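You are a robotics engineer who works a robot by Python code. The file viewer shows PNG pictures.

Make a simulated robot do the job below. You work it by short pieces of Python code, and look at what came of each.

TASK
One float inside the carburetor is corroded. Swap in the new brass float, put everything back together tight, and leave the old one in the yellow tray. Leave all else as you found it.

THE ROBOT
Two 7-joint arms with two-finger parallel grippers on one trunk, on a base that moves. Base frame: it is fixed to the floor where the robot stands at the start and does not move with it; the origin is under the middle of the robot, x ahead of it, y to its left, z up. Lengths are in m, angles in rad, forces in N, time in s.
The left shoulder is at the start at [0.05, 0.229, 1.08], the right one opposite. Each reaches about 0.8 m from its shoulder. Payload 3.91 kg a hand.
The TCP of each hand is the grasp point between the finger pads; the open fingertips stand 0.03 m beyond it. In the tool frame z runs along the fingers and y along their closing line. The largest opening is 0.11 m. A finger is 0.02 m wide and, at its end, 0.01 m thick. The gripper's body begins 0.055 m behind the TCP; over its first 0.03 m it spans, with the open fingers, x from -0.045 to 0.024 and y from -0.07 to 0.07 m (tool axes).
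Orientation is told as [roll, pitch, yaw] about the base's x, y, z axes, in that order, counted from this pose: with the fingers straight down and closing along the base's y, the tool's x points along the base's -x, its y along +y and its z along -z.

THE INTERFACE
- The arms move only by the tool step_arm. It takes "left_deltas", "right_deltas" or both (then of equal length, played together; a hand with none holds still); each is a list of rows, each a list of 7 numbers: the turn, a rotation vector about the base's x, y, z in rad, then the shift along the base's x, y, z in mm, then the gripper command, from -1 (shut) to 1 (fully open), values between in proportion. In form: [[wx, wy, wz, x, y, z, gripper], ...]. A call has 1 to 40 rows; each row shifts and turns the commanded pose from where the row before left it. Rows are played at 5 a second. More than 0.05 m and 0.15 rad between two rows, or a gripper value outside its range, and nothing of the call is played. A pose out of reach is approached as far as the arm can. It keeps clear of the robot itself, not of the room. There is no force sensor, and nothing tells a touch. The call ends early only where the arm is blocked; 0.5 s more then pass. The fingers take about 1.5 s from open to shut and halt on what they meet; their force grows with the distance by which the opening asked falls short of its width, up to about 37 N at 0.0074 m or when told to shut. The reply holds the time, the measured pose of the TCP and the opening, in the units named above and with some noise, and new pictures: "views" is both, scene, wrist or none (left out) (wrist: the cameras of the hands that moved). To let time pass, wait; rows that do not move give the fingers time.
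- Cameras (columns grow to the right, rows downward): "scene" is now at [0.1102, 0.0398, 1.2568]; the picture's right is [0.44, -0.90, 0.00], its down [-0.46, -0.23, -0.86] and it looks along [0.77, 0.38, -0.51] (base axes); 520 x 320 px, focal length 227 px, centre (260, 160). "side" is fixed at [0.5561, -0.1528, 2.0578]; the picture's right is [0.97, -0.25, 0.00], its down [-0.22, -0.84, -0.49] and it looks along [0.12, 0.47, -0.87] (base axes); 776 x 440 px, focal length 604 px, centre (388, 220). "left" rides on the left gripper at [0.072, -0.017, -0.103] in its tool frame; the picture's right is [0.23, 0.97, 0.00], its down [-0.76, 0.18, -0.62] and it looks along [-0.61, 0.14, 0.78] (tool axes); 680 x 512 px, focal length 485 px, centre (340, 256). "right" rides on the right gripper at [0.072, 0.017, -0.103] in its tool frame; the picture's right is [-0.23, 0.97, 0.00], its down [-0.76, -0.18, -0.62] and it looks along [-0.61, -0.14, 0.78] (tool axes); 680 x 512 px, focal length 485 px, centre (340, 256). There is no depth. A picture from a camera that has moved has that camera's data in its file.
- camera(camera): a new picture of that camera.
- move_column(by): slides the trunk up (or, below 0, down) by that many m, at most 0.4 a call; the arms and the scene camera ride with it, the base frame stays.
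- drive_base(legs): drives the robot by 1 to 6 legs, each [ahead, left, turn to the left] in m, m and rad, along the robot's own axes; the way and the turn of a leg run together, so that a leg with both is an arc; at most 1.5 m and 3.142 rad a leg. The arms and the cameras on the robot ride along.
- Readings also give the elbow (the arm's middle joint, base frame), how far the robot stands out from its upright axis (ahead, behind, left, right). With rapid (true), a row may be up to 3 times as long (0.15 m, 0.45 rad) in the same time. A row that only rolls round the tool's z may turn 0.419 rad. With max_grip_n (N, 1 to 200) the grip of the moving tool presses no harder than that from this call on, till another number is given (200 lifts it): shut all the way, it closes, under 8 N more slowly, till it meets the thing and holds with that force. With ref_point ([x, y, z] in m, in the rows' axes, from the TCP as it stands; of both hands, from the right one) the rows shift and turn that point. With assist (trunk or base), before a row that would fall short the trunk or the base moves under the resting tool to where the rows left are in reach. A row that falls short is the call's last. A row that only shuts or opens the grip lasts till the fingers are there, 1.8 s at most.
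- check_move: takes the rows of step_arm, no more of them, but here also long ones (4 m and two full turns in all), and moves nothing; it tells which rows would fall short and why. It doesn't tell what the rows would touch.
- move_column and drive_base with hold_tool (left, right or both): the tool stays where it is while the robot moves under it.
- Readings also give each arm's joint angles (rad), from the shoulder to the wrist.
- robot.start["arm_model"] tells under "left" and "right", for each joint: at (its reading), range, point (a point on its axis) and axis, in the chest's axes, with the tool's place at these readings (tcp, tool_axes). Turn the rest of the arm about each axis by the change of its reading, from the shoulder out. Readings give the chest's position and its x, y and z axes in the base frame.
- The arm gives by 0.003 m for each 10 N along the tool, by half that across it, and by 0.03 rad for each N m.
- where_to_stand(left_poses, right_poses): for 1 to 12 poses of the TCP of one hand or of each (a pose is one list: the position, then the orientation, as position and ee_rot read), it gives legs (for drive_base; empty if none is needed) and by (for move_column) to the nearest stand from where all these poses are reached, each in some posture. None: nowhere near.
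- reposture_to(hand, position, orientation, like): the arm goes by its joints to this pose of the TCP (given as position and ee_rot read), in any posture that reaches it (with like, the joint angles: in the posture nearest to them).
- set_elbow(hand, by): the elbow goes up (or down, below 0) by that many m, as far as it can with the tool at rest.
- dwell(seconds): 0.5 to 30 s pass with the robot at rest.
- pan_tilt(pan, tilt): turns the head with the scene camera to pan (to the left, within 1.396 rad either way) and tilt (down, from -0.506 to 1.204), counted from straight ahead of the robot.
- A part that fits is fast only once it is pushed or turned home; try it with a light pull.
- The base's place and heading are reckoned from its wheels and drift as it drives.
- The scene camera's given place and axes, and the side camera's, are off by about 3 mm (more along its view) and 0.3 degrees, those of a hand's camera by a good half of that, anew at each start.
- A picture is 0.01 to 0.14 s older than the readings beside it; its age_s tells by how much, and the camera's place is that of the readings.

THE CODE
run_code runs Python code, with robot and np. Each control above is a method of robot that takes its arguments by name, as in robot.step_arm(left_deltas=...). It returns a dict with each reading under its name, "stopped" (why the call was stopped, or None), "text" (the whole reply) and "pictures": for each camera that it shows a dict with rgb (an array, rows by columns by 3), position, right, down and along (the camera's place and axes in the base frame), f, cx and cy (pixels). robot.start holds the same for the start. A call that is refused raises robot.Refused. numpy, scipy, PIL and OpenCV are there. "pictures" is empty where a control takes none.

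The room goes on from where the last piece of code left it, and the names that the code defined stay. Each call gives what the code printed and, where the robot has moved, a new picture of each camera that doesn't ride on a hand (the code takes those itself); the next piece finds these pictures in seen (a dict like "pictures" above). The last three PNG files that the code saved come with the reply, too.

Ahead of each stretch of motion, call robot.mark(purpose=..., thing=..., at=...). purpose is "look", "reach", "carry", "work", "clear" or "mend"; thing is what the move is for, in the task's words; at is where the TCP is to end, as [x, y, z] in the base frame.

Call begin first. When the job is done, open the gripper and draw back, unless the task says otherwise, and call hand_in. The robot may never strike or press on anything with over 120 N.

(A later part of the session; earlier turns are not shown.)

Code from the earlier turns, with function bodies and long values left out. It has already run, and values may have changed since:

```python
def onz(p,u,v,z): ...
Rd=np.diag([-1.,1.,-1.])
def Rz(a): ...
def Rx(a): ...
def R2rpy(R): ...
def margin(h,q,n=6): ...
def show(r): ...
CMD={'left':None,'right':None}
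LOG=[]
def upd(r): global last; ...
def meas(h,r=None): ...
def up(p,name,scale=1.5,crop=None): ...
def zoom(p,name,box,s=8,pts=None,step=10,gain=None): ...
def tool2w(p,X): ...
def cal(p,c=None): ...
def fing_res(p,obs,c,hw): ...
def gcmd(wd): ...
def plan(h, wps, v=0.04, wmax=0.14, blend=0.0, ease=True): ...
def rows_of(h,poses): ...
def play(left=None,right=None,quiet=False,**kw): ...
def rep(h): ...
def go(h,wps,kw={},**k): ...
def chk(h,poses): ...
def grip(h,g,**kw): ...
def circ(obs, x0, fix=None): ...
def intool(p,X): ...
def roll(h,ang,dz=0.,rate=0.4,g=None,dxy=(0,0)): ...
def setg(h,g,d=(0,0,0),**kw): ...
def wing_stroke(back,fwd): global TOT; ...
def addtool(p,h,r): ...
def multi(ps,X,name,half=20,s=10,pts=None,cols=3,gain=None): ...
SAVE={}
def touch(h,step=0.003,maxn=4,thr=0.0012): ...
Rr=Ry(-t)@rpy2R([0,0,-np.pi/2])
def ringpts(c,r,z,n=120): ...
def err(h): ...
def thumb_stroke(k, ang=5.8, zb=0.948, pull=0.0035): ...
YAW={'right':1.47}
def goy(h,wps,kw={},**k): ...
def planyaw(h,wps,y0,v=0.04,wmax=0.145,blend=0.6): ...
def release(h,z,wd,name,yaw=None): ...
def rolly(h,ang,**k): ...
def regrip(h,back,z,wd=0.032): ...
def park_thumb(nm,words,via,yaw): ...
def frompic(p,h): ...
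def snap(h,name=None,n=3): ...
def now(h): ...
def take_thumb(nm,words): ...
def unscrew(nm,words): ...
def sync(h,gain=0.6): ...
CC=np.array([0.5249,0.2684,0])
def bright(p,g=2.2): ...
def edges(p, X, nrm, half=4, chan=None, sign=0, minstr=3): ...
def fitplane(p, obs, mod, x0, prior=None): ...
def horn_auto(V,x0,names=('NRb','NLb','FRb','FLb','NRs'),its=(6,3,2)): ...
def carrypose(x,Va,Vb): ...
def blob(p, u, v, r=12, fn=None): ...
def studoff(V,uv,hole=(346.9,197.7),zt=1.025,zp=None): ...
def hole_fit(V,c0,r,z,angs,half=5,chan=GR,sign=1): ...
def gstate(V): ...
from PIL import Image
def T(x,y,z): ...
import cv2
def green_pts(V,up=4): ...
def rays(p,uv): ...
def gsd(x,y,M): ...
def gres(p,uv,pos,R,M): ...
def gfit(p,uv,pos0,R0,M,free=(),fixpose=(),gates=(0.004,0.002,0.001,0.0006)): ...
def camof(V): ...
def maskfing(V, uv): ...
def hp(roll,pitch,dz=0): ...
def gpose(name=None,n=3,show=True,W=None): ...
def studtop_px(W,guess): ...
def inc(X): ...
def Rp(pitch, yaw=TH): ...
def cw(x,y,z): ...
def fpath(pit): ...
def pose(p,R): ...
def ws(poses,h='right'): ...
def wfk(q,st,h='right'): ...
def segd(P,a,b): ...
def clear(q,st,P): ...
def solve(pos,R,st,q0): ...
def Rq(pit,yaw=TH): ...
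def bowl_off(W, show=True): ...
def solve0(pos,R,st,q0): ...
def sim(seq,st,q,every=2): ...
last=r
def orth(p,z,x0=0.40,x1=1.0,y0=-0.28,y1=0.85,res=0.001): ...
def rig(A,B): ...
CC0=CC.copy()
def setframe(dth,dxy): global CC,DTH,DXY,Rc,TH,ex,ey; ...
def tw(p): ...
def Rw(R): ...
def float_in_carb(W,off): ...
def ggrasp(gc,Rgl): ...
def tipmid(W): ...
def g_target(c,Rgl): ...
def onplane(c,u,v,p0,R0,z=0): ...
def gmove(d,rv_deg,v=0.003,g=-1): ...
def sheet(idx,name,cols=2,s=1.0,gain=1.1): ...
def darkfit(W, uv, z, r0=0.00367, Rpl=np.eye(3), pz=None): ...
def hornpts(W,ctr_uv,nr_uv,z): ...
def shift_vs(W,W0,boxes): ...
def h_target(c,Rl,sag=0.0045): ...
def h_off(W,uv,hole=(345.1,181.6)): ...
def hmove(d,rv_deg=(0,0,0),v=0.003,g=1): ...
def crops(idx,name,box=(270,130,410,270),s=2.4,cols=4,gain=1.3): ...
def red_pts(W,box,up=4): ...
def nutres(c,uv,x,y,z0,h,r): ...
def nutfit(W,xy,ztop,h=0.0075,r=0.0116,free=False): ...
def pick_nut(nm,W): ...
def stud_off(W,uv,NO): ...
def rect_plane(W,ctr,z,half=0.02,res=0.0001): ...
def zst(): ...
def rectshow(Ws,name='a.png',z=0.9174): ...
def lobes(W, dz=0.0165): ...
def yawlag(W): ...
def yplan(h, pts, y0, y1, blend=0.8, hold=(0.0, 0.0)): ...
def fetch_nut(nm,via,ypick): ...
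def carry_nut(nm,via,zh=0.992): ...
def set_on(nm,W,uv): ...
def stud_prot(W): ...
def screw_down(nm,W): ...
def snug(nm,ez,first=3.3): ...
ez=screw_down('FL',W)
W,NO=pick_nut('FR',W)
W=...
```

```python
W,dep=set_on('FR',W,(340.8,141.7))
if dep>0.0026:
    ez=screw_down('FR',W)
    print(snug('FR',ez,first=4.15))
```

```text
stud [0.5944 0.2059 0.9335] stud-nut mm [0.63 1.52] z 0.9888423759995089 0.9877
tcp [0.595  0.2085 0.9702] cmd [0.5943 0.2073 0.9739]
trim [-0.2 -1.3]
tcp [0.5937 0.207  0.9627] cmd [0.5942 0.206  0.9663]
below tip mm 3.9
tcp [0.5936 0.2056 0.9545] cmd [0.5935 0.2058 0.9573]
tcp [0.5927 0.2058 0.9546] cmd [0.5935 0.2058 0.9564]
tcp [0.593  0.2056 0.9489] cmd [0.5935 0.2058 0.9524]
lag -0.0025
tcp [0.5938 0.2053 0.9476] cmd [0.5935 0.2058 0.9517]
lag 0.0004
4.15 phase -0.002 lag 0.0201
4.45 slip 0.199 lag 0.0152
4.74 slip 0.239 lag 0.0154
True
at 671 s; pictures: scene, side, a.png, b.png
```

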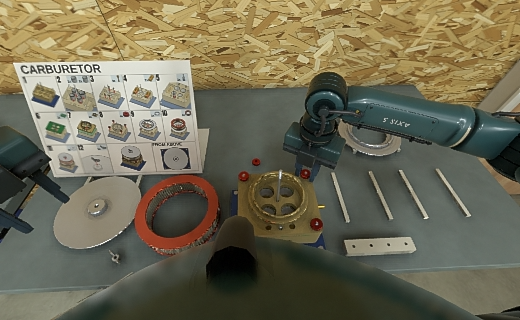

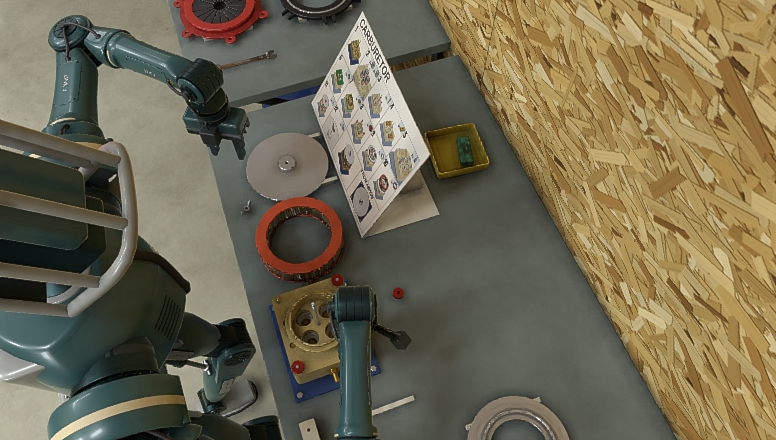

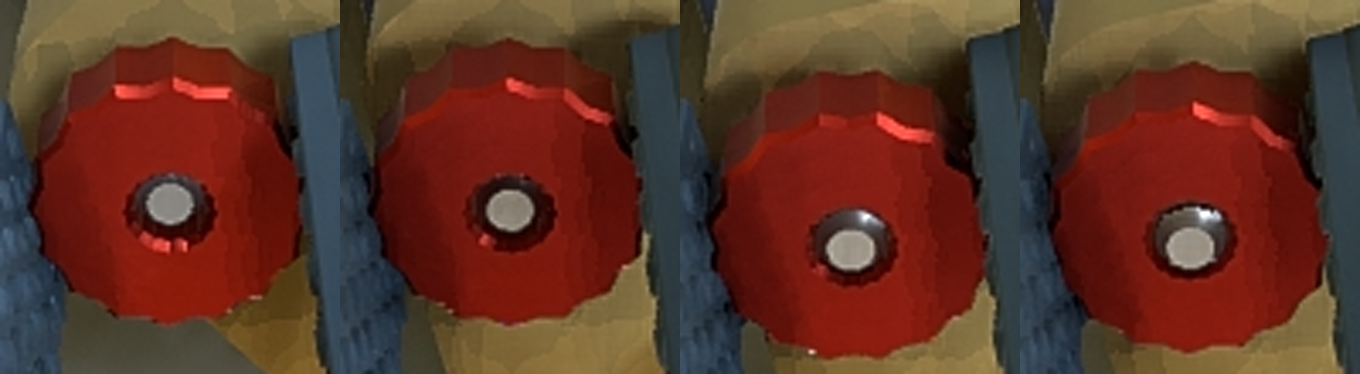

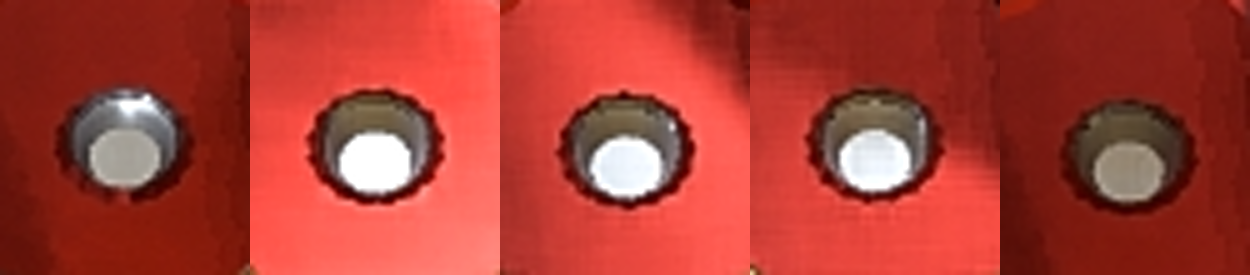

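```python
CMD['right'][0]=CMD['right'][0]+np.array([0,0,-0.003])
W=fetch_nut('NL',[(0.65,0.235,0.985),(0.695,0.30,0.95)],-1.2)
W,NO=pick_nut('NL',W)
if 0.022<W['w']<0.0255:
    W=carry_nut('NL',[(0.67,0.345,0.96),(0.60,0.36,1.005),(0.52,0.352,1.01)],zh=0.994)
    zoom(W,'a.png',(280,70,400,250),6,gain=1.2)
```

```text
21 every row is in reach
right t 676.8 pos [0.7057 0.3274 0.8715] err mm [ 0.4 -0.5 -1.5] rpy [0.001, -0.001, -1.197] rot err [-0.001 -0.001  0.003] w 0.0341 q [1.27, 0.18, -1.56, 1.1, -1.82, 1.4, -0.86]
nut in tool [ 0.8 -0.1 17.7] z 0.851548456477508 0.851
right t 678.7 pos [0.7036 0.3301 0.8508] err mm [ 0.3  0.7 -3.9] rpy [-0.001, -0.001, -1.198] rot err [-0.001  0.001  0.002] w 0.0231 q [1.24, 0.16, -1.57, 1.07, -1.83, 1.37, -0.87]
held: nut in tool [-0.2  0.2 17.8] 0.0231
25 every row is in reach
right t 684.1 pos [0.4543 0.3387 0.9923] err mm [-1.6  1.4 -1.7] rpy [-0.001, -0.002, 1.742] rot err [ 0.002 -0.001  0.002] w 0.0231 q [1.48, 0.24, -1.58, 2.1, -1.66, 1.58, -2.88]
at 684 s; pictures: scene, side, a.png
```

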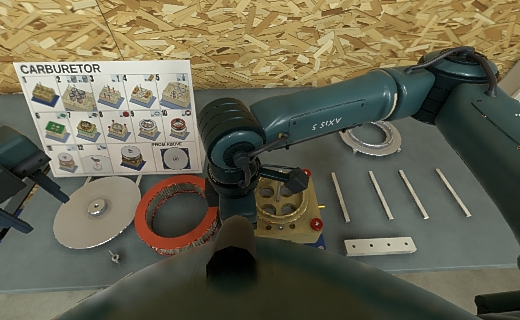

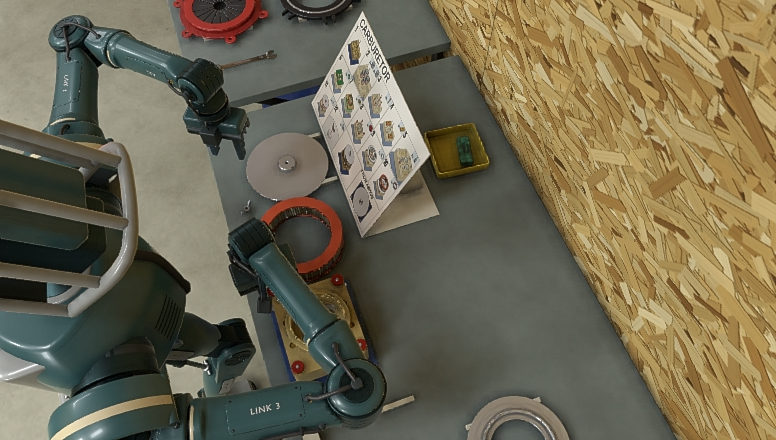

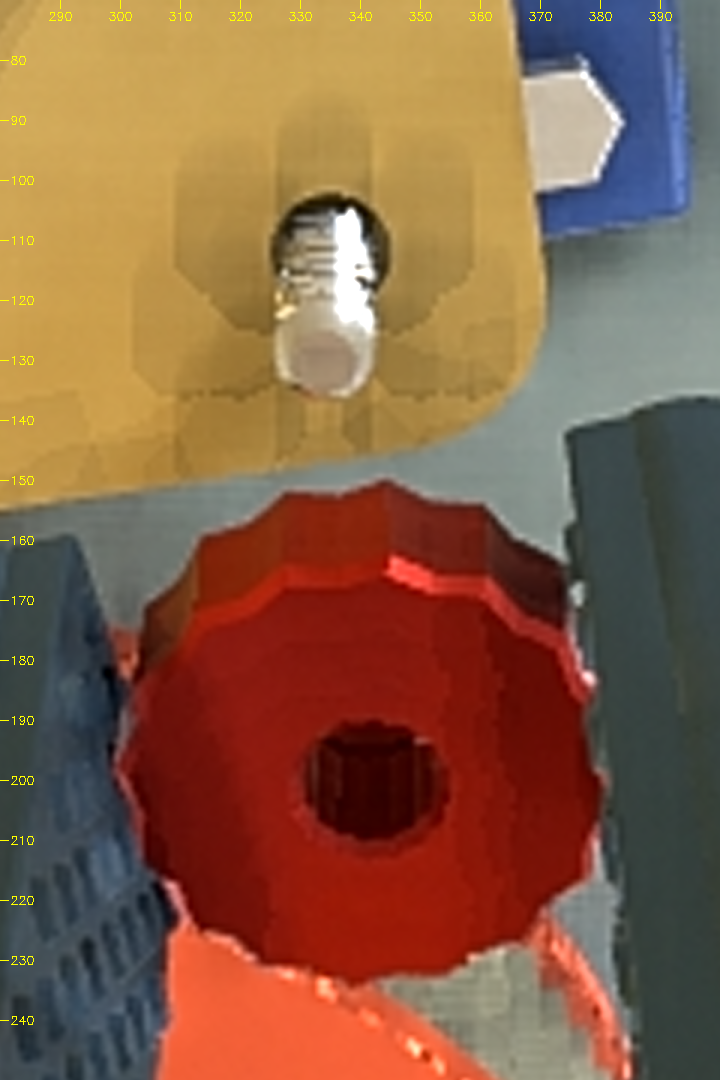

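```python
W,dep=set_on('NL',W,(334.1,130.4))
if dep>0.0026:
    ez=screw_down('NL',W)
    print(snug('NL',ez,first=4.15))
```

```text
stud [0.4563 0.3364 0.9335] stud-nut mm [ 2.22 -2.6 ] z 0.992585360895818 0.9923
tcp [0.4591 0.3347 0.9678] cmd [0.4581 0.3347 0.9697]
trim [-1.8  1. ]
tcp [0.4561 0.3348 0.9601] cmd [0.4563 0.3357 0.9625]
below tip mm 4.6
tcp [0.4563 0.3352 0.9534] cmd [0.456  0.3353 0.954 ]
tcp [0.4565 0.3348 0.952 ] cmd [0.456  0.3353 0.9531]
tcp [0.4571 0.3356 0.9487] cmd [0.456  0.3353 0.9518]
lag -0.0043
tcp [0.457  0.3351 0.9477] cmd [0.456  0.3353 0.9511]
lag -0.0007
4.15 phase -0.045 lag 0.0051
4.45 slip 0.285 lag 0.0042
True
at 717 s; pictures: scene, side, a.png, b.png
```

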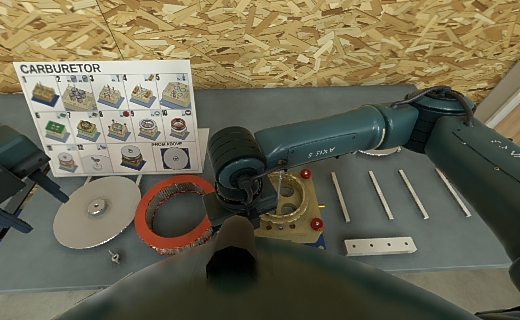

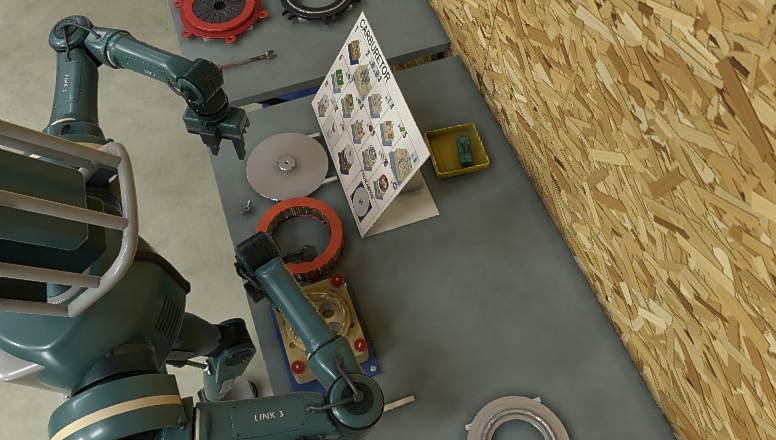

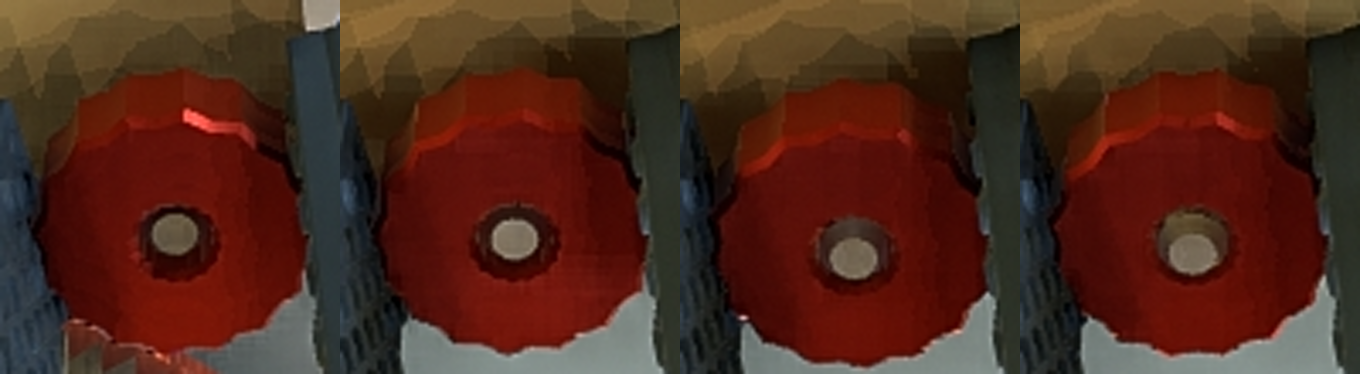

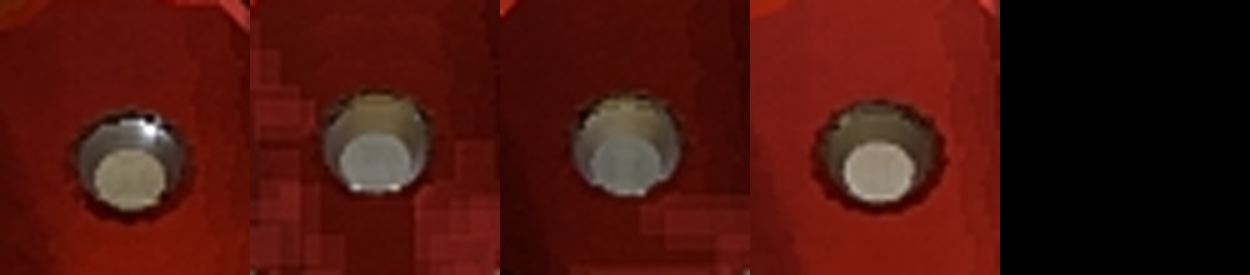

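```python
W=snap('right',None,2); ph=lobes(W)[0]; ims=[W]
for a in (0.13,0.13,0.13):
    rolly('right',-a,rate=0.415,kw=dict(quiet=True))
    W=snap('right',None,2); p2=lobes(W); slip=(p2[0]-ph+0.1)%(2*np.pi/16)-0.1; ph=p2[0]
    print('slip',round(slip,3),'q',round(p2[1],2),'lag',round(yawlag(W),4),W['w'],np.round(W['tcp']-CMD['right'][0],4)); ims.append(W)
crops(ims,'a.png',box=(290,130,390,240),s=3.4,cols=4,gain=2)
```

```text
slip 0.057 q 1.35 lag 0.0058 0.0233 [ 0.0013  0.0016 -0.0028]
slip 0.042 q 1.36 lag 0.0086 0.0234 [-0.0008  0.001  -0.0031]
slip 0.047 q 1.32 lag 0.0113 0.0237 [ 0.0009  0.0012 -0.0027]
at 719 s; pictures: scene, side, a.png
```

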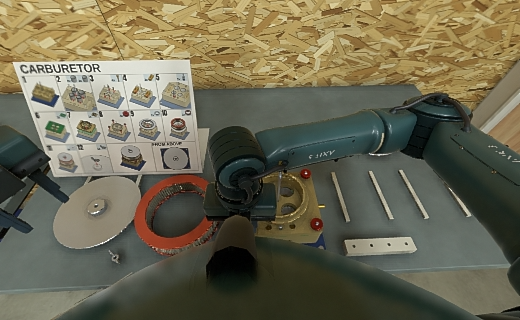

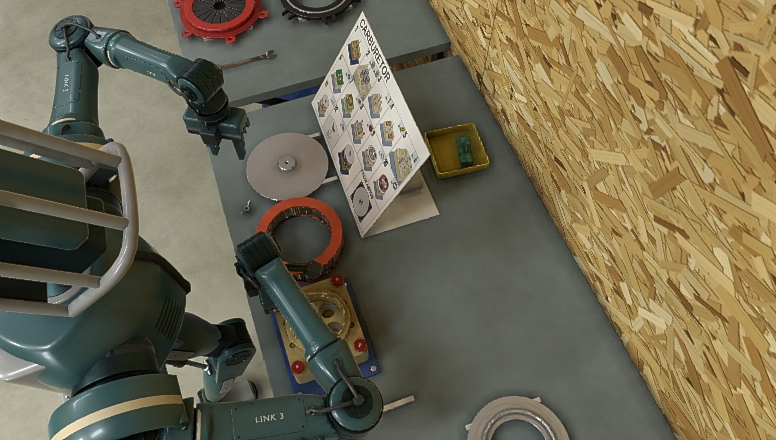

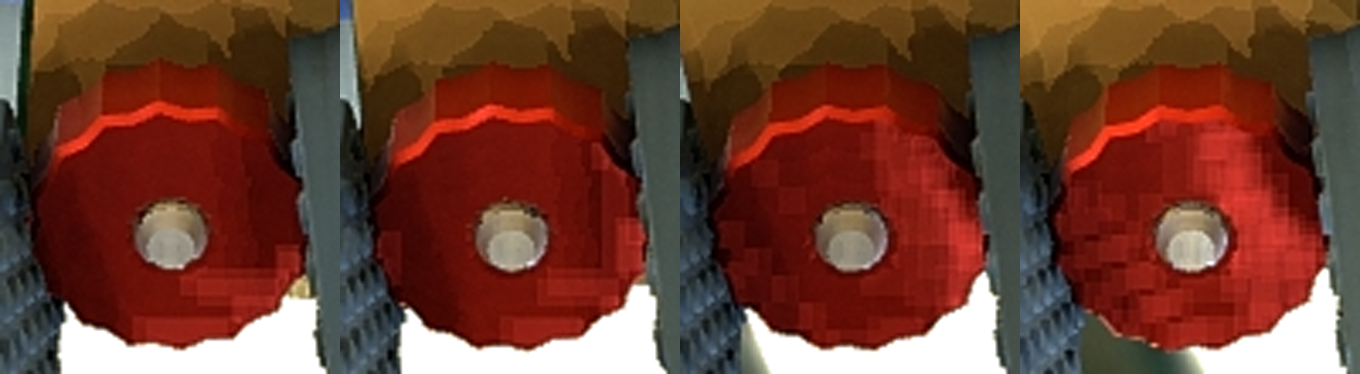

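```python
ims=[W]; tot=4.445+0.39
while tot+0.15<5.78:
    rolly('right',-0.15,rate=0.415,kw=dict(quiet=True)); tot+=0.15
    W=snap('right',None,2); p2=lobes(W); slip=(p2[0]-ph+0.1)%(2*np.pi/16)-0.1; ph=p2[0]
    print(round(tot,2),'slip',round(slip,3),'q',round(p2[1],2),'lag',round(yawlag(W),4),W['w'],np.round(W['tcp']-CMD['right'][0],4)); ims.append(W)
    if slip>0.12: break
crops(ims,'a.png',box=(290,130,390,240),s=3.4,cols=4,gain=1.5)
```

```text
4.99 slip 0.145 q 1.02 lag 0.0042 0.0235 [ 0.0004  0.0014 -0.0019]
at 720 s; pictures: scene, side, a.png
```

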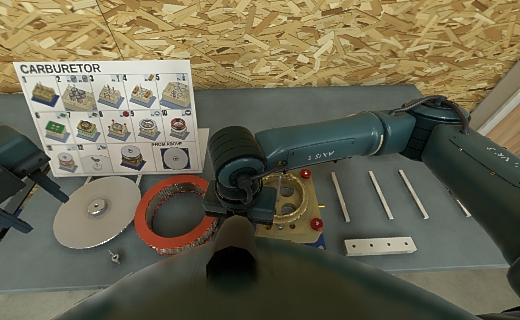

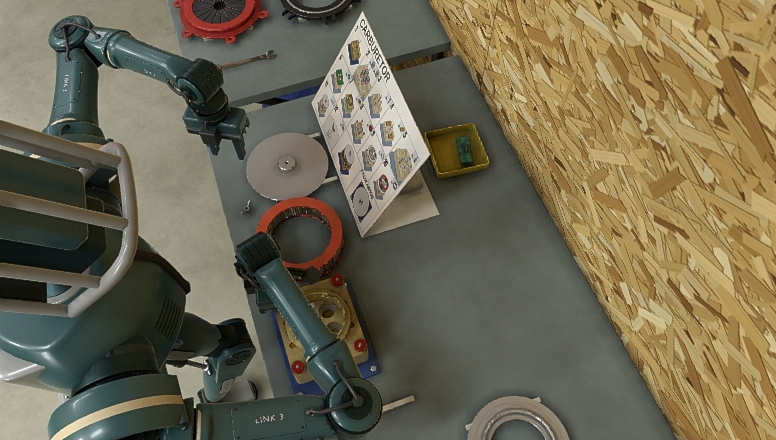

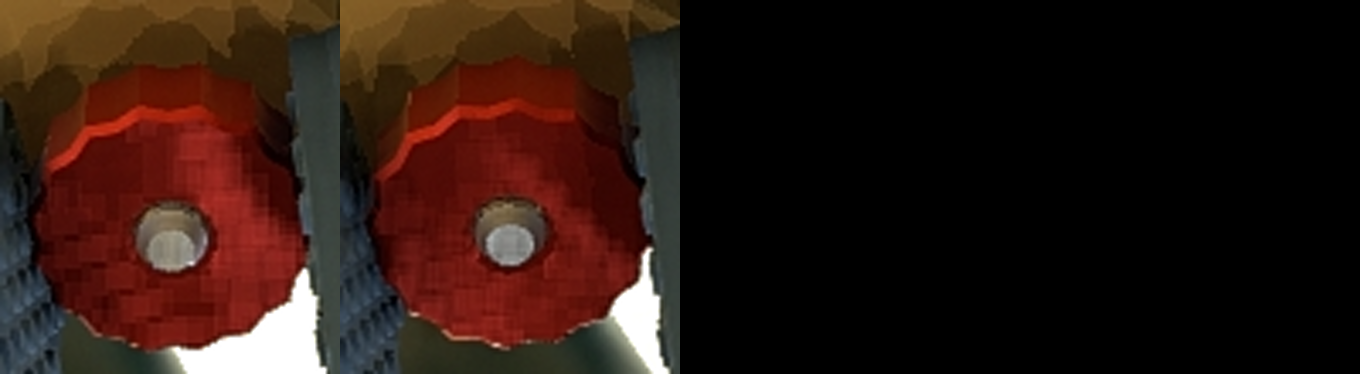

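```python
import inspect
print(CMD['right'][0], R2rpy(CMD['right'][1]), CMD['right'][2], YAW)
print(last['text'][:1500])
```

```text
[0.456  0.3353 0.951 ] [0.     0.     3.0382] -1 {'right': -3.2449999999999997}
clock: 720.0
left_position: [0.4206, 0.6376, 1.0579]
left_ee_rot: [0.0, -0.002, -2.02]
left_width: 0.0459
left_joint angles: [1.412, 1.456, -1.222, 2.382, -1.443, 1.714, 1.906]
left_elbow: [0.1942, 0.8334, 1.2]
right_position: [0.4557, 0.3353, 0.9481]
right_ee_rot: [-0.002, -0.003, 3.043]
right_width: 0.0235
right_joint angles: [1.262, 0.26, -1.538, 2.084, -1.852, 1.67, 2.051]
right_elbow: [0.5483, 0.0513, 1.1148]
right joints allow a turn about the tool's z of: [1.047, -5.061]
trunk travel left (down, up): [-0.425, 0.078]
robot x, y, heading: [0.1717, 0.2886, 0.139]
stands out: [0.404, 0.295, 0.598, 0.344]
chest position: [0.1699, 0.2882, 1.2045]
chest axes: [[0.9894, 0.145, 0.0002], [-0.145, 0.9894, -0.0002], [-0.0002, 0.0002, 1.0]]
head pan, tilt: [-0.099, 0.878]
at 720 s; pictures: none, as the robot has not moved
```

```python
W=snap('right','NL end',3); print(lobes(W),yawlag(W),W['tcp'])
Image.fromarray(W['rgb']).save('a.png')
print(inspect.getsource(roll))
print([ (i,l['name']) for i,l in enumerate(LOG) if l['name']][-60:])
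```

```text
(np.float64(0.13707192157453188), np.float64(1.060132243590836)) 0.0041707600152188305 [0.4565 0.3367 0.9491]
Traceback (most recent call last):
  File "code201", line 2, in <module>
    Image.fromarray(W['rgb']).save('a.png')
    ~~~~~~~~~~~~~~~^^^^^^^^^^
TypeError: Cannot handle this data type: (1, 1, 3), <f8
at 720 s; pictures: none, as the robot has not moved
```

```python
def sv(p,name): Image.fromarray(np.clip(p['rgb'],0,255).astype(np.uint8)).save(name)
sv(W,'a.png')
print([ (i,l['name']) for i,l in enumerate(LOG) if l['name']][-60:])
print([ (i,l['name']) for i,l in enumerate(LOG) if l['name']][:40])
```

```text
[(121, 'n_hover'), (122, 'n_in'), (123, 'n_grip'), (124, 'n_held'), (125, 'n_back'), (126, 'n_over'), (127, 'n_rim'), (128, 'n_half'), (129, 'n_seat'), (130, 'n_push'), (131, 'n_done'), (132, 'g2_hover'), (133, 'g2_in'), (134, 'g2_in2'), (135, 'g2_grip'), (136, 'g2_over'), (137, 'g2_t1'), (138, 'g2_t2'), (139, 'g2_t3'), (140, 'g2_t4'), (141, 'g2_d'), (142, 'g2_d'), (143, 'g2_d'), (144, 'g2_d'), (145, 'g2_rel'), (146, 'h2_near'), (147, 'h2_in'), (148, 'h2_spread'), (149, 'h2_up'), (150, 'h2_over'), (151, 'h2_t1'), (152, 'h2_t2'), (153, 'h2_t3'), (154, 'h2_t4'), (155, 'h2_t5'), (156, 'h2_seat'), (157, 'h2_rel'), (158, 'NR2 hover'), (159, 'NR2 at'), (160, 'NR2 held'), (161, 'NR2 over'), (162, 'NR2 low'), (163, 'NR2 on'), (189, 'nut left'), (190, 'FL2 hover'), (191, 'FL2 at'), (192, 'FL2 held'), (193, 'FL2 over'), (206, 'nut left'), (207, 'FR2 hover'), (208, 'FR2 at'), (209, 'FR2 at'), (210, 'FR2 held'), (211, 'FR2 over'), (222, 'nut left'), (223, 'NL2 hover'), (224, 'NL2 at'), (225, 'NL2 held'), (226, 'NL2 over'), (241, 'NL end')]
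[(0, 'nut hover'), (1, 'nut near'), (2, 'nut gripped'), (3, 'nut half turn'), (4, 'nut turn 2'), (5, 'regrip open'), (6, 'nut turn 3'), (7, 'nut turn 4'), (8, 'nut turn 5'), (9, 'nut turn 6'), (10, 'nut turn 7'), (11, 'nut turn 8'), (12, 'nut lifted'), (13, 'nut down'), (14, 'nut down2'), (15, 'nut down3'), (16, 'nut released'), (17, 'lid open'), (18, 'lid gripped'), (19, 'lid lifted'), (20, 'lid down'), (21, 'lid released'), (22, 'filter above'), (23, 'filter gripped'), (24, 'filter lifted'), (25, 'filter released'), (26, 'ring hover'), (27, 'ring near'), (28, 'ring gripped'), (29, 'ring lifted'), (30, 'ring down'), (31, 'ring released'), (32, 'NR hover'), (33, 'NR near'), (34, 'NR gripped'), (35, 'NR stroke 1'), (36, 'NR stroke'), (37, 'NR stroke'), (38, 'NR stroke'), (39, 'NR lifted')]
at 720 s; pictures: a.png
```

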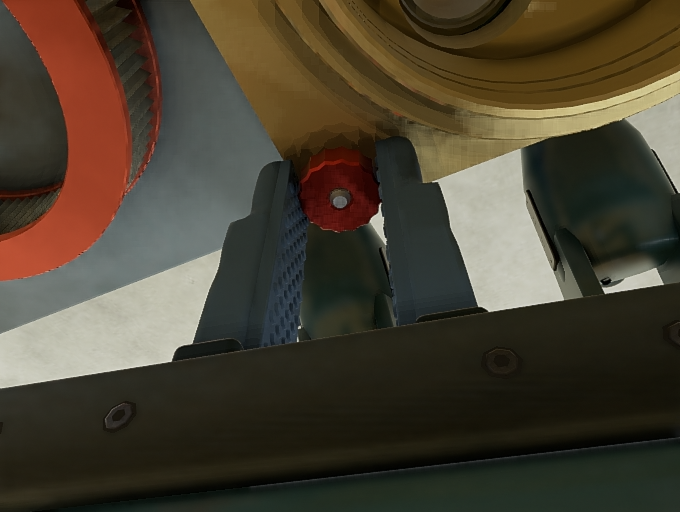

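```python
robot.mark(purpose='work',thing='thumb nut (near left)',at=[0.456,0.335,0.949])
regrip('right',1.2,0.951)
W=snap('right','NL fresh',2); ph0=lobes(W)[0]; print('start',round(ph0,3),round(yawlag(W),4),W['tcp'],last['right_width'])
prev=ph0
for i in range(5):
    rolly('right',-0.15,kw={'quiet':True})
    W=snap('right',None,2); ph,a=lobes(W)
    d=(ph-prev+np.pi/16)%(np.pi/8)-np.pi/16; prev=ph
    print(i,'phase',round(ph,3),'slip',round(d,3),'amp',round(a,2),'lag',round(yawlag(W),4),'w',last['right_width'])
sv(W,'a.png')
```

```text
start 0.127 0.0036 [0.4547 0.334  0.949 ] 0.0237
0 phase -0.155 slip 0.11 amp 1.27 lag 0.0098 w 0.0237
1 phase -0.008 slip 0.148 amp 1.2 lag 0.0097 w 0.0238
2 phase 0.133 slip 0.141 amp 1.41 lag 0.0099 w 0.0235
3 phase -0.195 slip 0.064 amp 1.33 lag 0.011 w 0.0235
4 phase -0.087 slip 0.108 amp 1.24 lag 0.0078 w 0.024
at 726 s; pictures: scene, side, a.png
```

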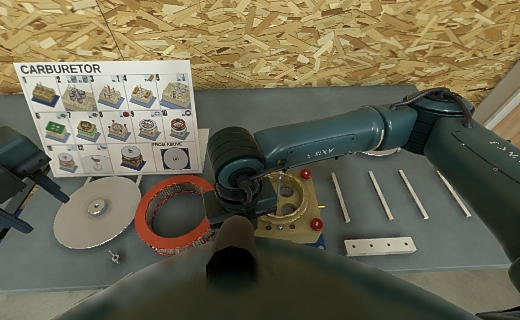

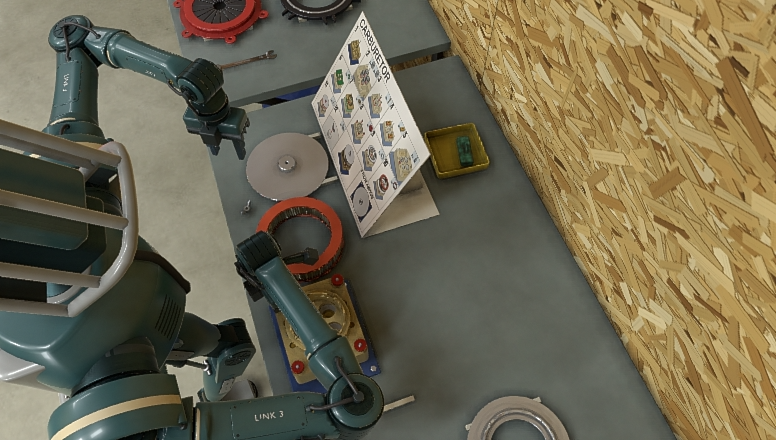

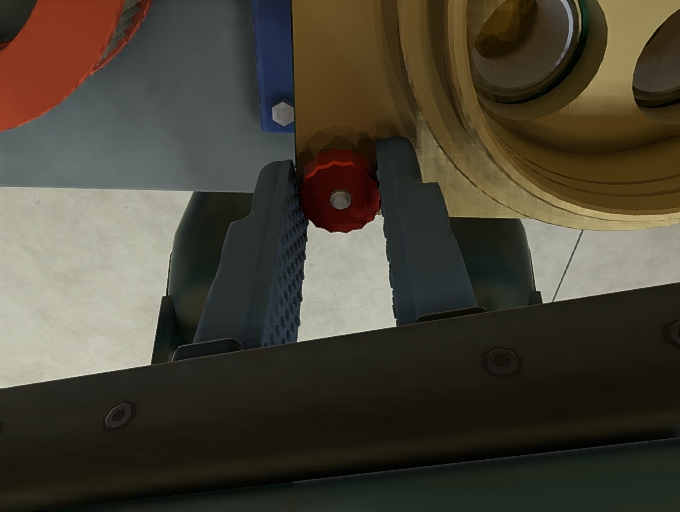

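```python
tot=0
for i in range(5):
    rolly('right',-0.15,kw={'quiet':True})
    W=snap('right',None,2); ph,a=lobes(W)
    d=(ph-prev+np.pi/16)%(np.pi/8)-np.pi/16; prev=ph; tot+=d
    print(i,'phase',round(ph,3),'slip',round(d,3),'amp',round(a,2),'lag',round(yawlag(W),4),'w',last['right_width'],W['tcp'])
print('slip total',tot, last['right_joint angles'])
sv(W,'a.png')
```

```text
0 phase 0.059 slip 0.146 amp 1.32 lag 0.0121 w 0.024 [0.4554 0.3363 0.9493]
1 phase -0.167 slip 0.167 amp 1.29 lag 0.0077 w 0.0237 [0.4554 0.3364 0.949 ]
2 phase -0.051 slip 0.116 amp 1.2 lag 0.0079 w 0.0237 [0.4554 0.3361 0.9491]
3 phase 0.072 slip 0.122 amp 1.03 lag 0.0126 w 0.0239 [0.455  0.3362 0.9499]
4 phase -0.157 slip 0.164 amp 1.28 lag 0.0078 w 0.0238 [0.4549 0.336  0.9492]
slip total 0.7157588394195842 [1.232, 0.255, -1.517, 2.084, -1.874, 1.7, 2.34]
at 731 s; pictures: scene, side, a.png
```

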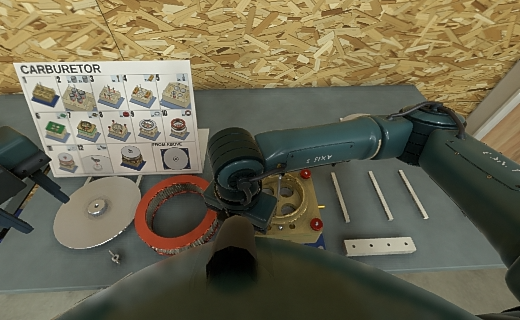

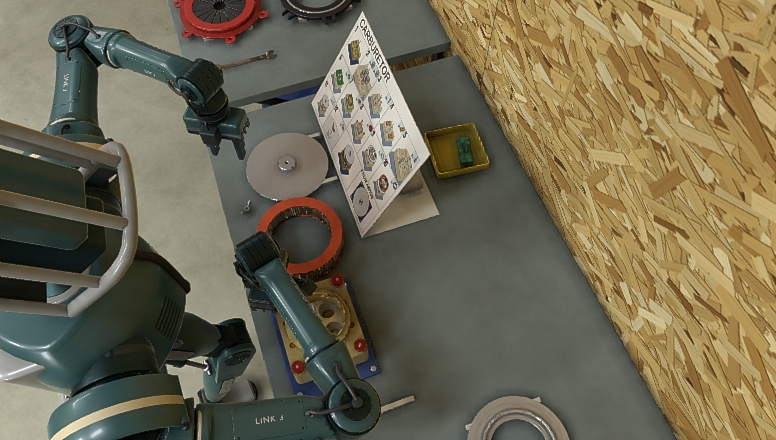

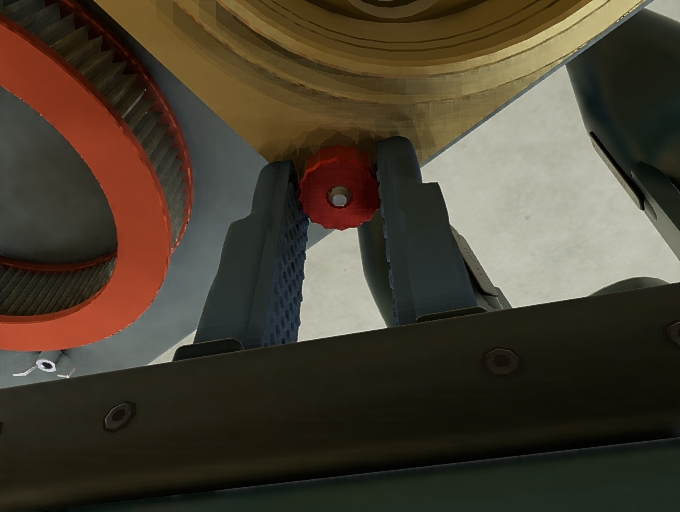

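```python
sheet([26,27,28,29,30,31],'a.png',3,0.7)
for i in range(26,32): print(i,LOG[i]['name'],LOG[i]['tcp'],R2rpy(LOG[i]['R']),LOG[i]['w'],LOG[i].get('q'))
print(SAVE.keys()); print({k:v for k,v in SAVE['ring'].items() if k!='pic'}); print(SAVE['ring_on'] if not isinstance(SAVE['ring_on'],dict) else {k:v for k,v in SAVE['ring_on'].items() if k!='pic'})
print(R2rpy(Rr),CC,CC0,DTH)
```

```text
26 ring hover [0.458  0.2657 1.0798] [-0.0037 -0.0001 -1.5513] 0.1099 [1.66, 0.426, -1.377, 2.225, -1.361, 1.698, 0.316]
27 ring near [0.4304 0.2696 0.9852] [ 0.2434 -0.0006 -1.5695] 0.0465 [1.566, 0.304, -1.686, 2.424, -1.857, 1.642, 0.637]
28 ring gripped [0.4374 0.2682 0.9729] [ 0.2524  0.0016 -1.5628] 0.0326 [1.569, 0.314, -1.733, 2.412, -1.899, 1.607, 0.618]
29 ring lifted [0.4368 0.267  0.9977] [ 0.2406  0.0045 -1.5721] 0.0328 [1.613, 0.328, -1.651, 2.421, -1.792, 1.634, 0.609]
30 ring down [ 0.7541 -0.0422  0.8611] [ 0.2475  0.0005 -1.5716] 0.0329 [1.25, 0.948, -1.573, 1.333, -1.827, 1.054, -1.028]
31 ring released [ 0.7541 -0.0419  0.8614] [ 0.2481  0.0019 -1.5725] 0.0461 [1.251, 0.949, -1.573, 1.339, -1.829, 1.058, -1.025]
dict_keys(['wing', 'lid_on', 'lid', 'filter_on', 'filter', 'ring_on', 'ring', 'NR_off', 'NR', 'FR_off', 'FR', 'FL_off', 'FL', 'NL_off', 'NL', 'horn_on', 'horn', 'gasket_off', 'gasket', 'float_on'])
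{'p': array([ 0.755 , -0.042 ,  0.8622]), 'R': array([[-0.    ,  0.9703,  0.2419],
       [ 1.    ,  0.    ,  0.    ],
       [-0.    ,  0.2419, -0.9703]]), 'm': (array([ 0.7552, -0.0411,  0.8624]), array([[-0.0008,  0.9692,  0.2464],
       [ 1.    ,  0.0005,  0.0012],
       [ 0.001 ,  0.2464, -0.9692]]))}
{'p': array([0.4375, 0.2669, 0.9682]), 'R': array([[-0.    ,  0.9703,  0.2419],
       [ 1.    ,  0.    ,  0.    ],
       [-0.    ,  0.2419, -0.9703]]), 'm': (array([0.4369, 0.2683, 0.9716]), array([[-0.0068,  0.9684,  0.2493],
       [ 1.    ,  0.0066,  0.0017],
       [ 0.    ,  0.2493, -0.9684]]))}
[ 0.2443  0.     -1.5708] [0.525  0.2709 0.    ] [0.5249 0.2684 0.    ] 0.006
at 731 s; pictures: a.png
```

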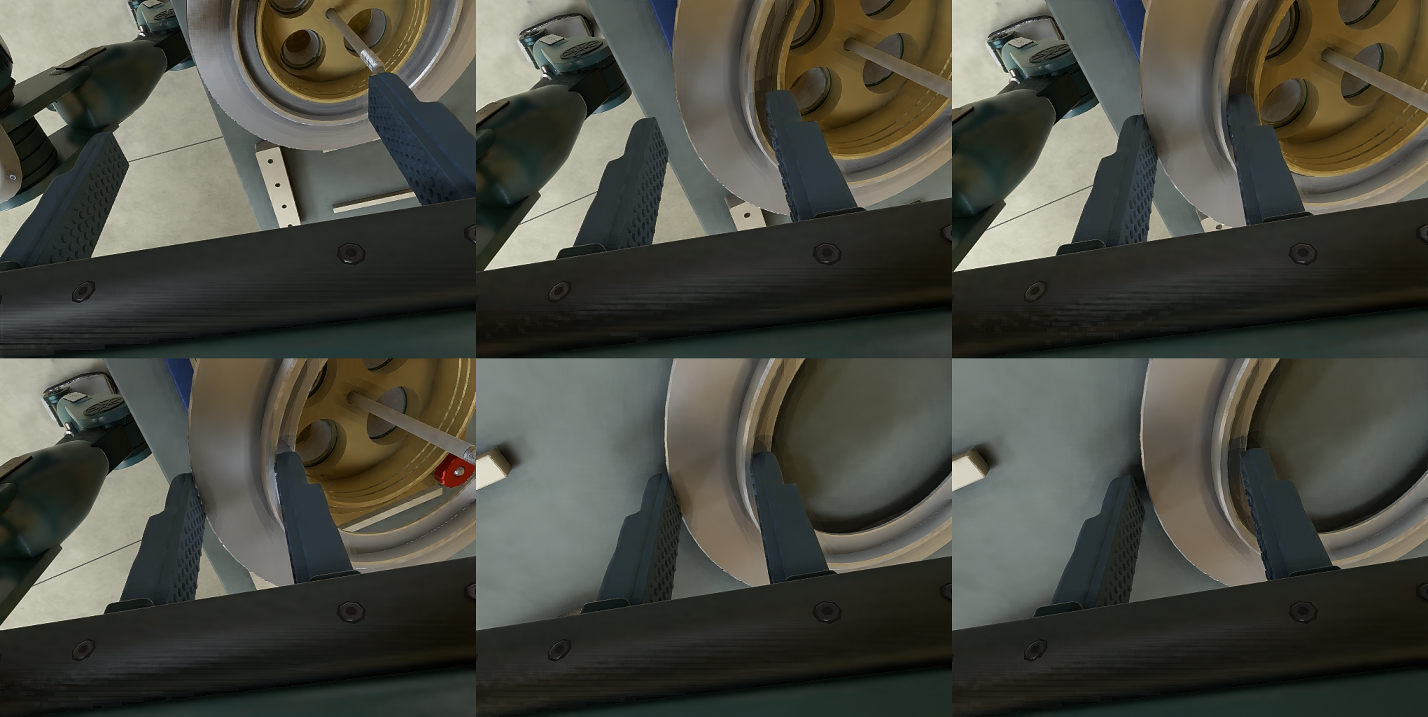

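```python
pr=tw(SAVE['ring']['p']); Rr2=Rw(Rr); print(pr)
p=CMD['right'][0].copy(); R0=CMD['right'][1]; y0=YAW['right']
robot.mark(purpose='clear',thing='thumb nut (near left)',at=[p[0],p[1],1.0])
g46=gcmd(0.046)
s0=[[p,R0,gcmd(0.034)]]
play(right=s0,quiet=True)
zt=Rr2[:,2]
hov=pr-0.0*zt+np.array([0,0,0.022])
wps=[(p+[0,0,0.04],R0,gcmd(0.036),0.025),
     ([0.462,0.328,1.075],Rz(y0+0.35)@Rd,g46,0.04),
     ([0.56,0.215,1.085],Rz(y0+1.05)@Rd,g46,0.045),
     ([0.70,0.03,0.99],Rz(-0.25)@Rr2,g46,0.045),
     (hov+[0,0,0.035],Rr2,g46,0.04),
     (hov,Rr2,g46,0.02)]
seq=plan('right',wps,blend=0.8,wmax=0.145); print(len(seq)); t=chk('right',seq); print(t)
```

```text
[ 0.757  -0.0381  0.8622]
21
every row is in reach
at 731 s; pictures: scene, side
```

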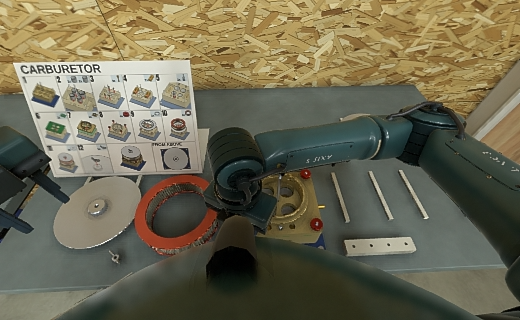

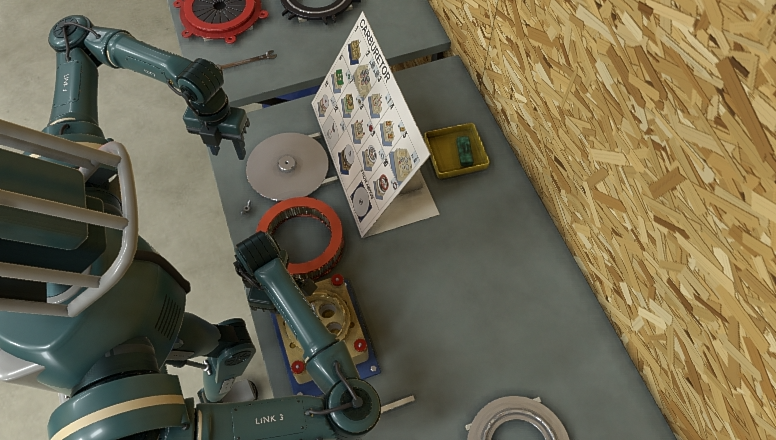

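```python
for s in seq: 
    d=np.hypot(*(s[0][:2]-CC[:2]))
    if d<0.09: print(np.round(s[0],3),round(d,3))
robot.mark(purpose='reach',thing='air cleaner base ring',at=list(map(float,pr)))
play(right=seq); YAW['right']=-1.565
W=snap('right','r2 hover'); print(W['tcp'],R2rpy(W['R']))
sheet([31,W],'a.png',2,1.0)
```

```text
[0.46  0.331 1.045] 0.088
[0.467 0.322 1.07 ] 0.077
[0.484 0.302 1.077] 0.052
[0.504 0.28  1.079] 0.023
[0.524 0.257 1.081] 0.014
[0.544 0.234 1.083] 0.041
[0.565 0.208 1.079] 0.075
right t 736.0 pos [ 0.7546 -0.038   0.8801] err mm [-2.4  0.1 -4.1] rpy [0.245, 0.0, -1.565] rot err [ 0.    -0.001 -0.   ] w 0.0458 q [1.19, 1.05, -1.48, 1.42, -1.86, 1.1, -1.01]
[ 0.7545 -0.0385  0.8799] [ 0.2448  0.0001 -1.5642]
at 736 s; pictures: scene, side, a.png
```

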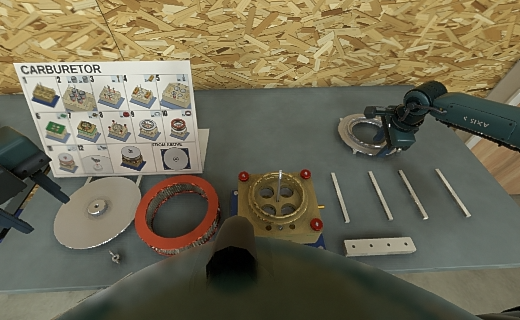

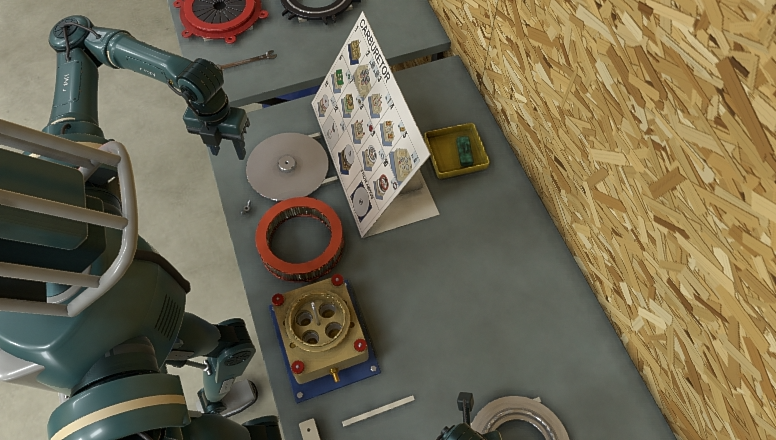

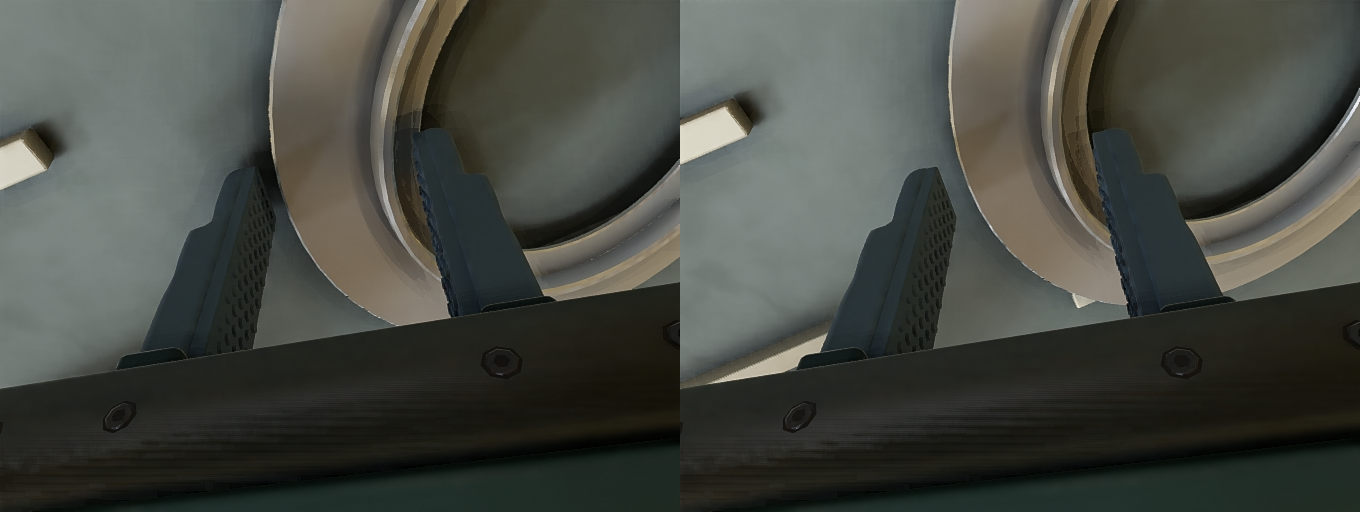

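```python
from scipy.optimize import least_squares
import scipy.ndimage as ndi
def sample(W,X,img=None):
    c=cal(W) if 'hand' in W else W; D=X-np.array(c['position']); zz=D@np.array(c['along'])
    u=c['cx']+c['f']*(D@np.array(c['right']))/zz; v=c['cy']+c['f']*(D@np.array(c['down']))/zz
    img=W['rgb'].astype(np.float32) if img is None else img
    ok=(u>1)&(v>1)&(u<img.shape[1]-2)&(v<img.shape[0]-2)&(zz>0)
    if img.ndim==3: return np.stack([ndi.map_coordinates(img[...,k],[v,u],order=1) for k in range(3)],-1),ok,u,v
    return ndi.map_coordinates(img,[v,u],order=1),ok,u,v
def edgepts(W,c0,z,r0,dr,angs,img,sign=-1,vmax=None):
    rr=np.linspace(r0-dr,r0+dr,81); P=[]
    for t in angs:
        X=np.r_[c0[:2],z]+np.outer(rr,[np.cos(t),np.sin(t),0]); s,ok,u,v=sample(W,X,img)
        if not ok.all(): continue
        if vmax is not None and not vmax(u,v).all(): continue
        g=sign*np.gradient(ndi.gaussian_filter1d(s,2)); k=np.argmax(g[3:-3])+3; P.append(np.r_[X[k,:2],g[k]])
    return np.array(P)
def cfit(P,c0,r=None):
    if r is None:
        f=least_squares(lambda x:np.hypot(P[:,0]-x[0],P[:,1]-x[1])-x[2],np.r_[c0[:2],0.08],loss='soft_l1',f_scale=0.0003)
    else:
        f=least_squares(lambda x:np.hypot(P[:,0]-x[0],P[:,1]-x[1])-r,np.array(c0[:2],float),loss='soft_l1',f_scale=0.0003)
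    return f.x,np.median(np.abs(f.fun)),len(P)
notgrip=lambda u,v: v<385-0.155*u
for V,c0 in((LOG[31],[0.843,-0.042]),(W,[0.845,-0.038])):
    a=V['rgb'].astype(np.float32); img=(a[...,0]-a[...,2])/(a.sum(-1)/3+10)
    P=edgepts(V,c0,0.832,0.097,0.008,np.linspace(0,2*np.pi,240),img,vmax=notgrip)
    P=P[P[:,2]>0.008]
    print(cfit(P,c0),cfit(P,c0,0.097),V['tcp'])
A=rect_plane(LOG[31],[0.843,-0.042],0.832,0.12,0.0004);B=rect_plane(W,tw([0.843,-0.042]),0.832,0.12,0.0004)
Image.fromarray(np.clip(np.hstack([A,B])[::-1],0,255).astype(np.uint8)).save('a.png')
```

```text
(array([ 0.8433, -0.0446,  0.1   ]), np.float64(0.00019624552093744363), 52) (array([ 0.8402, -0.0455]), np.float64(0.00036084122671629915), 52) [ 0.7541 -0.0419  0.8614]
(array([ 0.8463, -0.039 ,  0.1003]), np.float64(0.0002238433033740217), 91) (array([ 0.844 , -0.0427]), np.float64(0.0008991909275919141), 91) [ 0.7545 -0.0385  0.8799]
at 736 s; pictures: a.png
```

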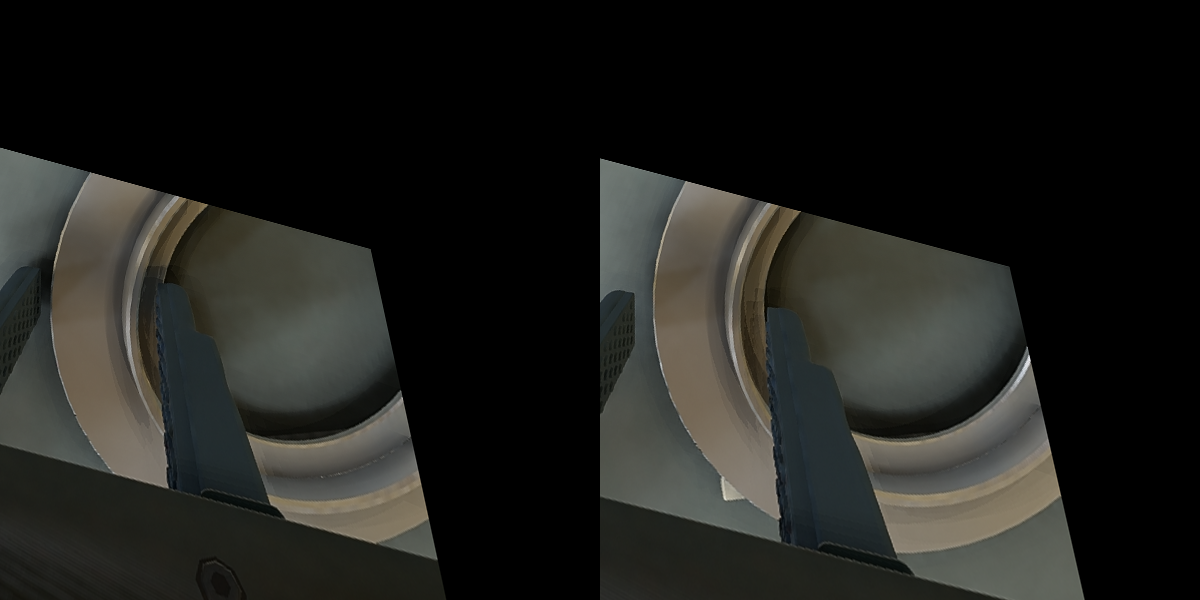

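```python
robot.mark(purpose='reach',thing='air cleaner base ring',at=[0.757,-0.038,0.8625])
go('right',[([0.7592,-0.038,0.8665],Rr2,g46,0.012)])
W=snap('right','r2 at'); print(W['tcp'],R2rpy(W['R']))
sheet([31,W],'a.png',2,1.0); print(shift_vs(W,LOG[31],[(255,20,330,150),(350,20,460,110),(480,200,670,290)]))
```

```text
right t 736.9 pos [ 0.7589 -0.0374  0.8637] err mm [-0.3  0.6 -2.8] rpy [0.245, 0.0, -1.565] rot err [ 0.    -0.001 -0.   ] w 0.0458 q [1.16, 1.02, -1.48, 1.37, -1.86, 1.06, -1.02]
[ 0.7588 -0.0372  0.8641] [ 0.2446 -0.0003 -1.564 ]
[(-5.9, -1.8, 0.98), (-7.2, 0.1, 0.99), (-2.6, -1.8, 0.99)]
at 737 s; pictures: scene, side, a.png
```

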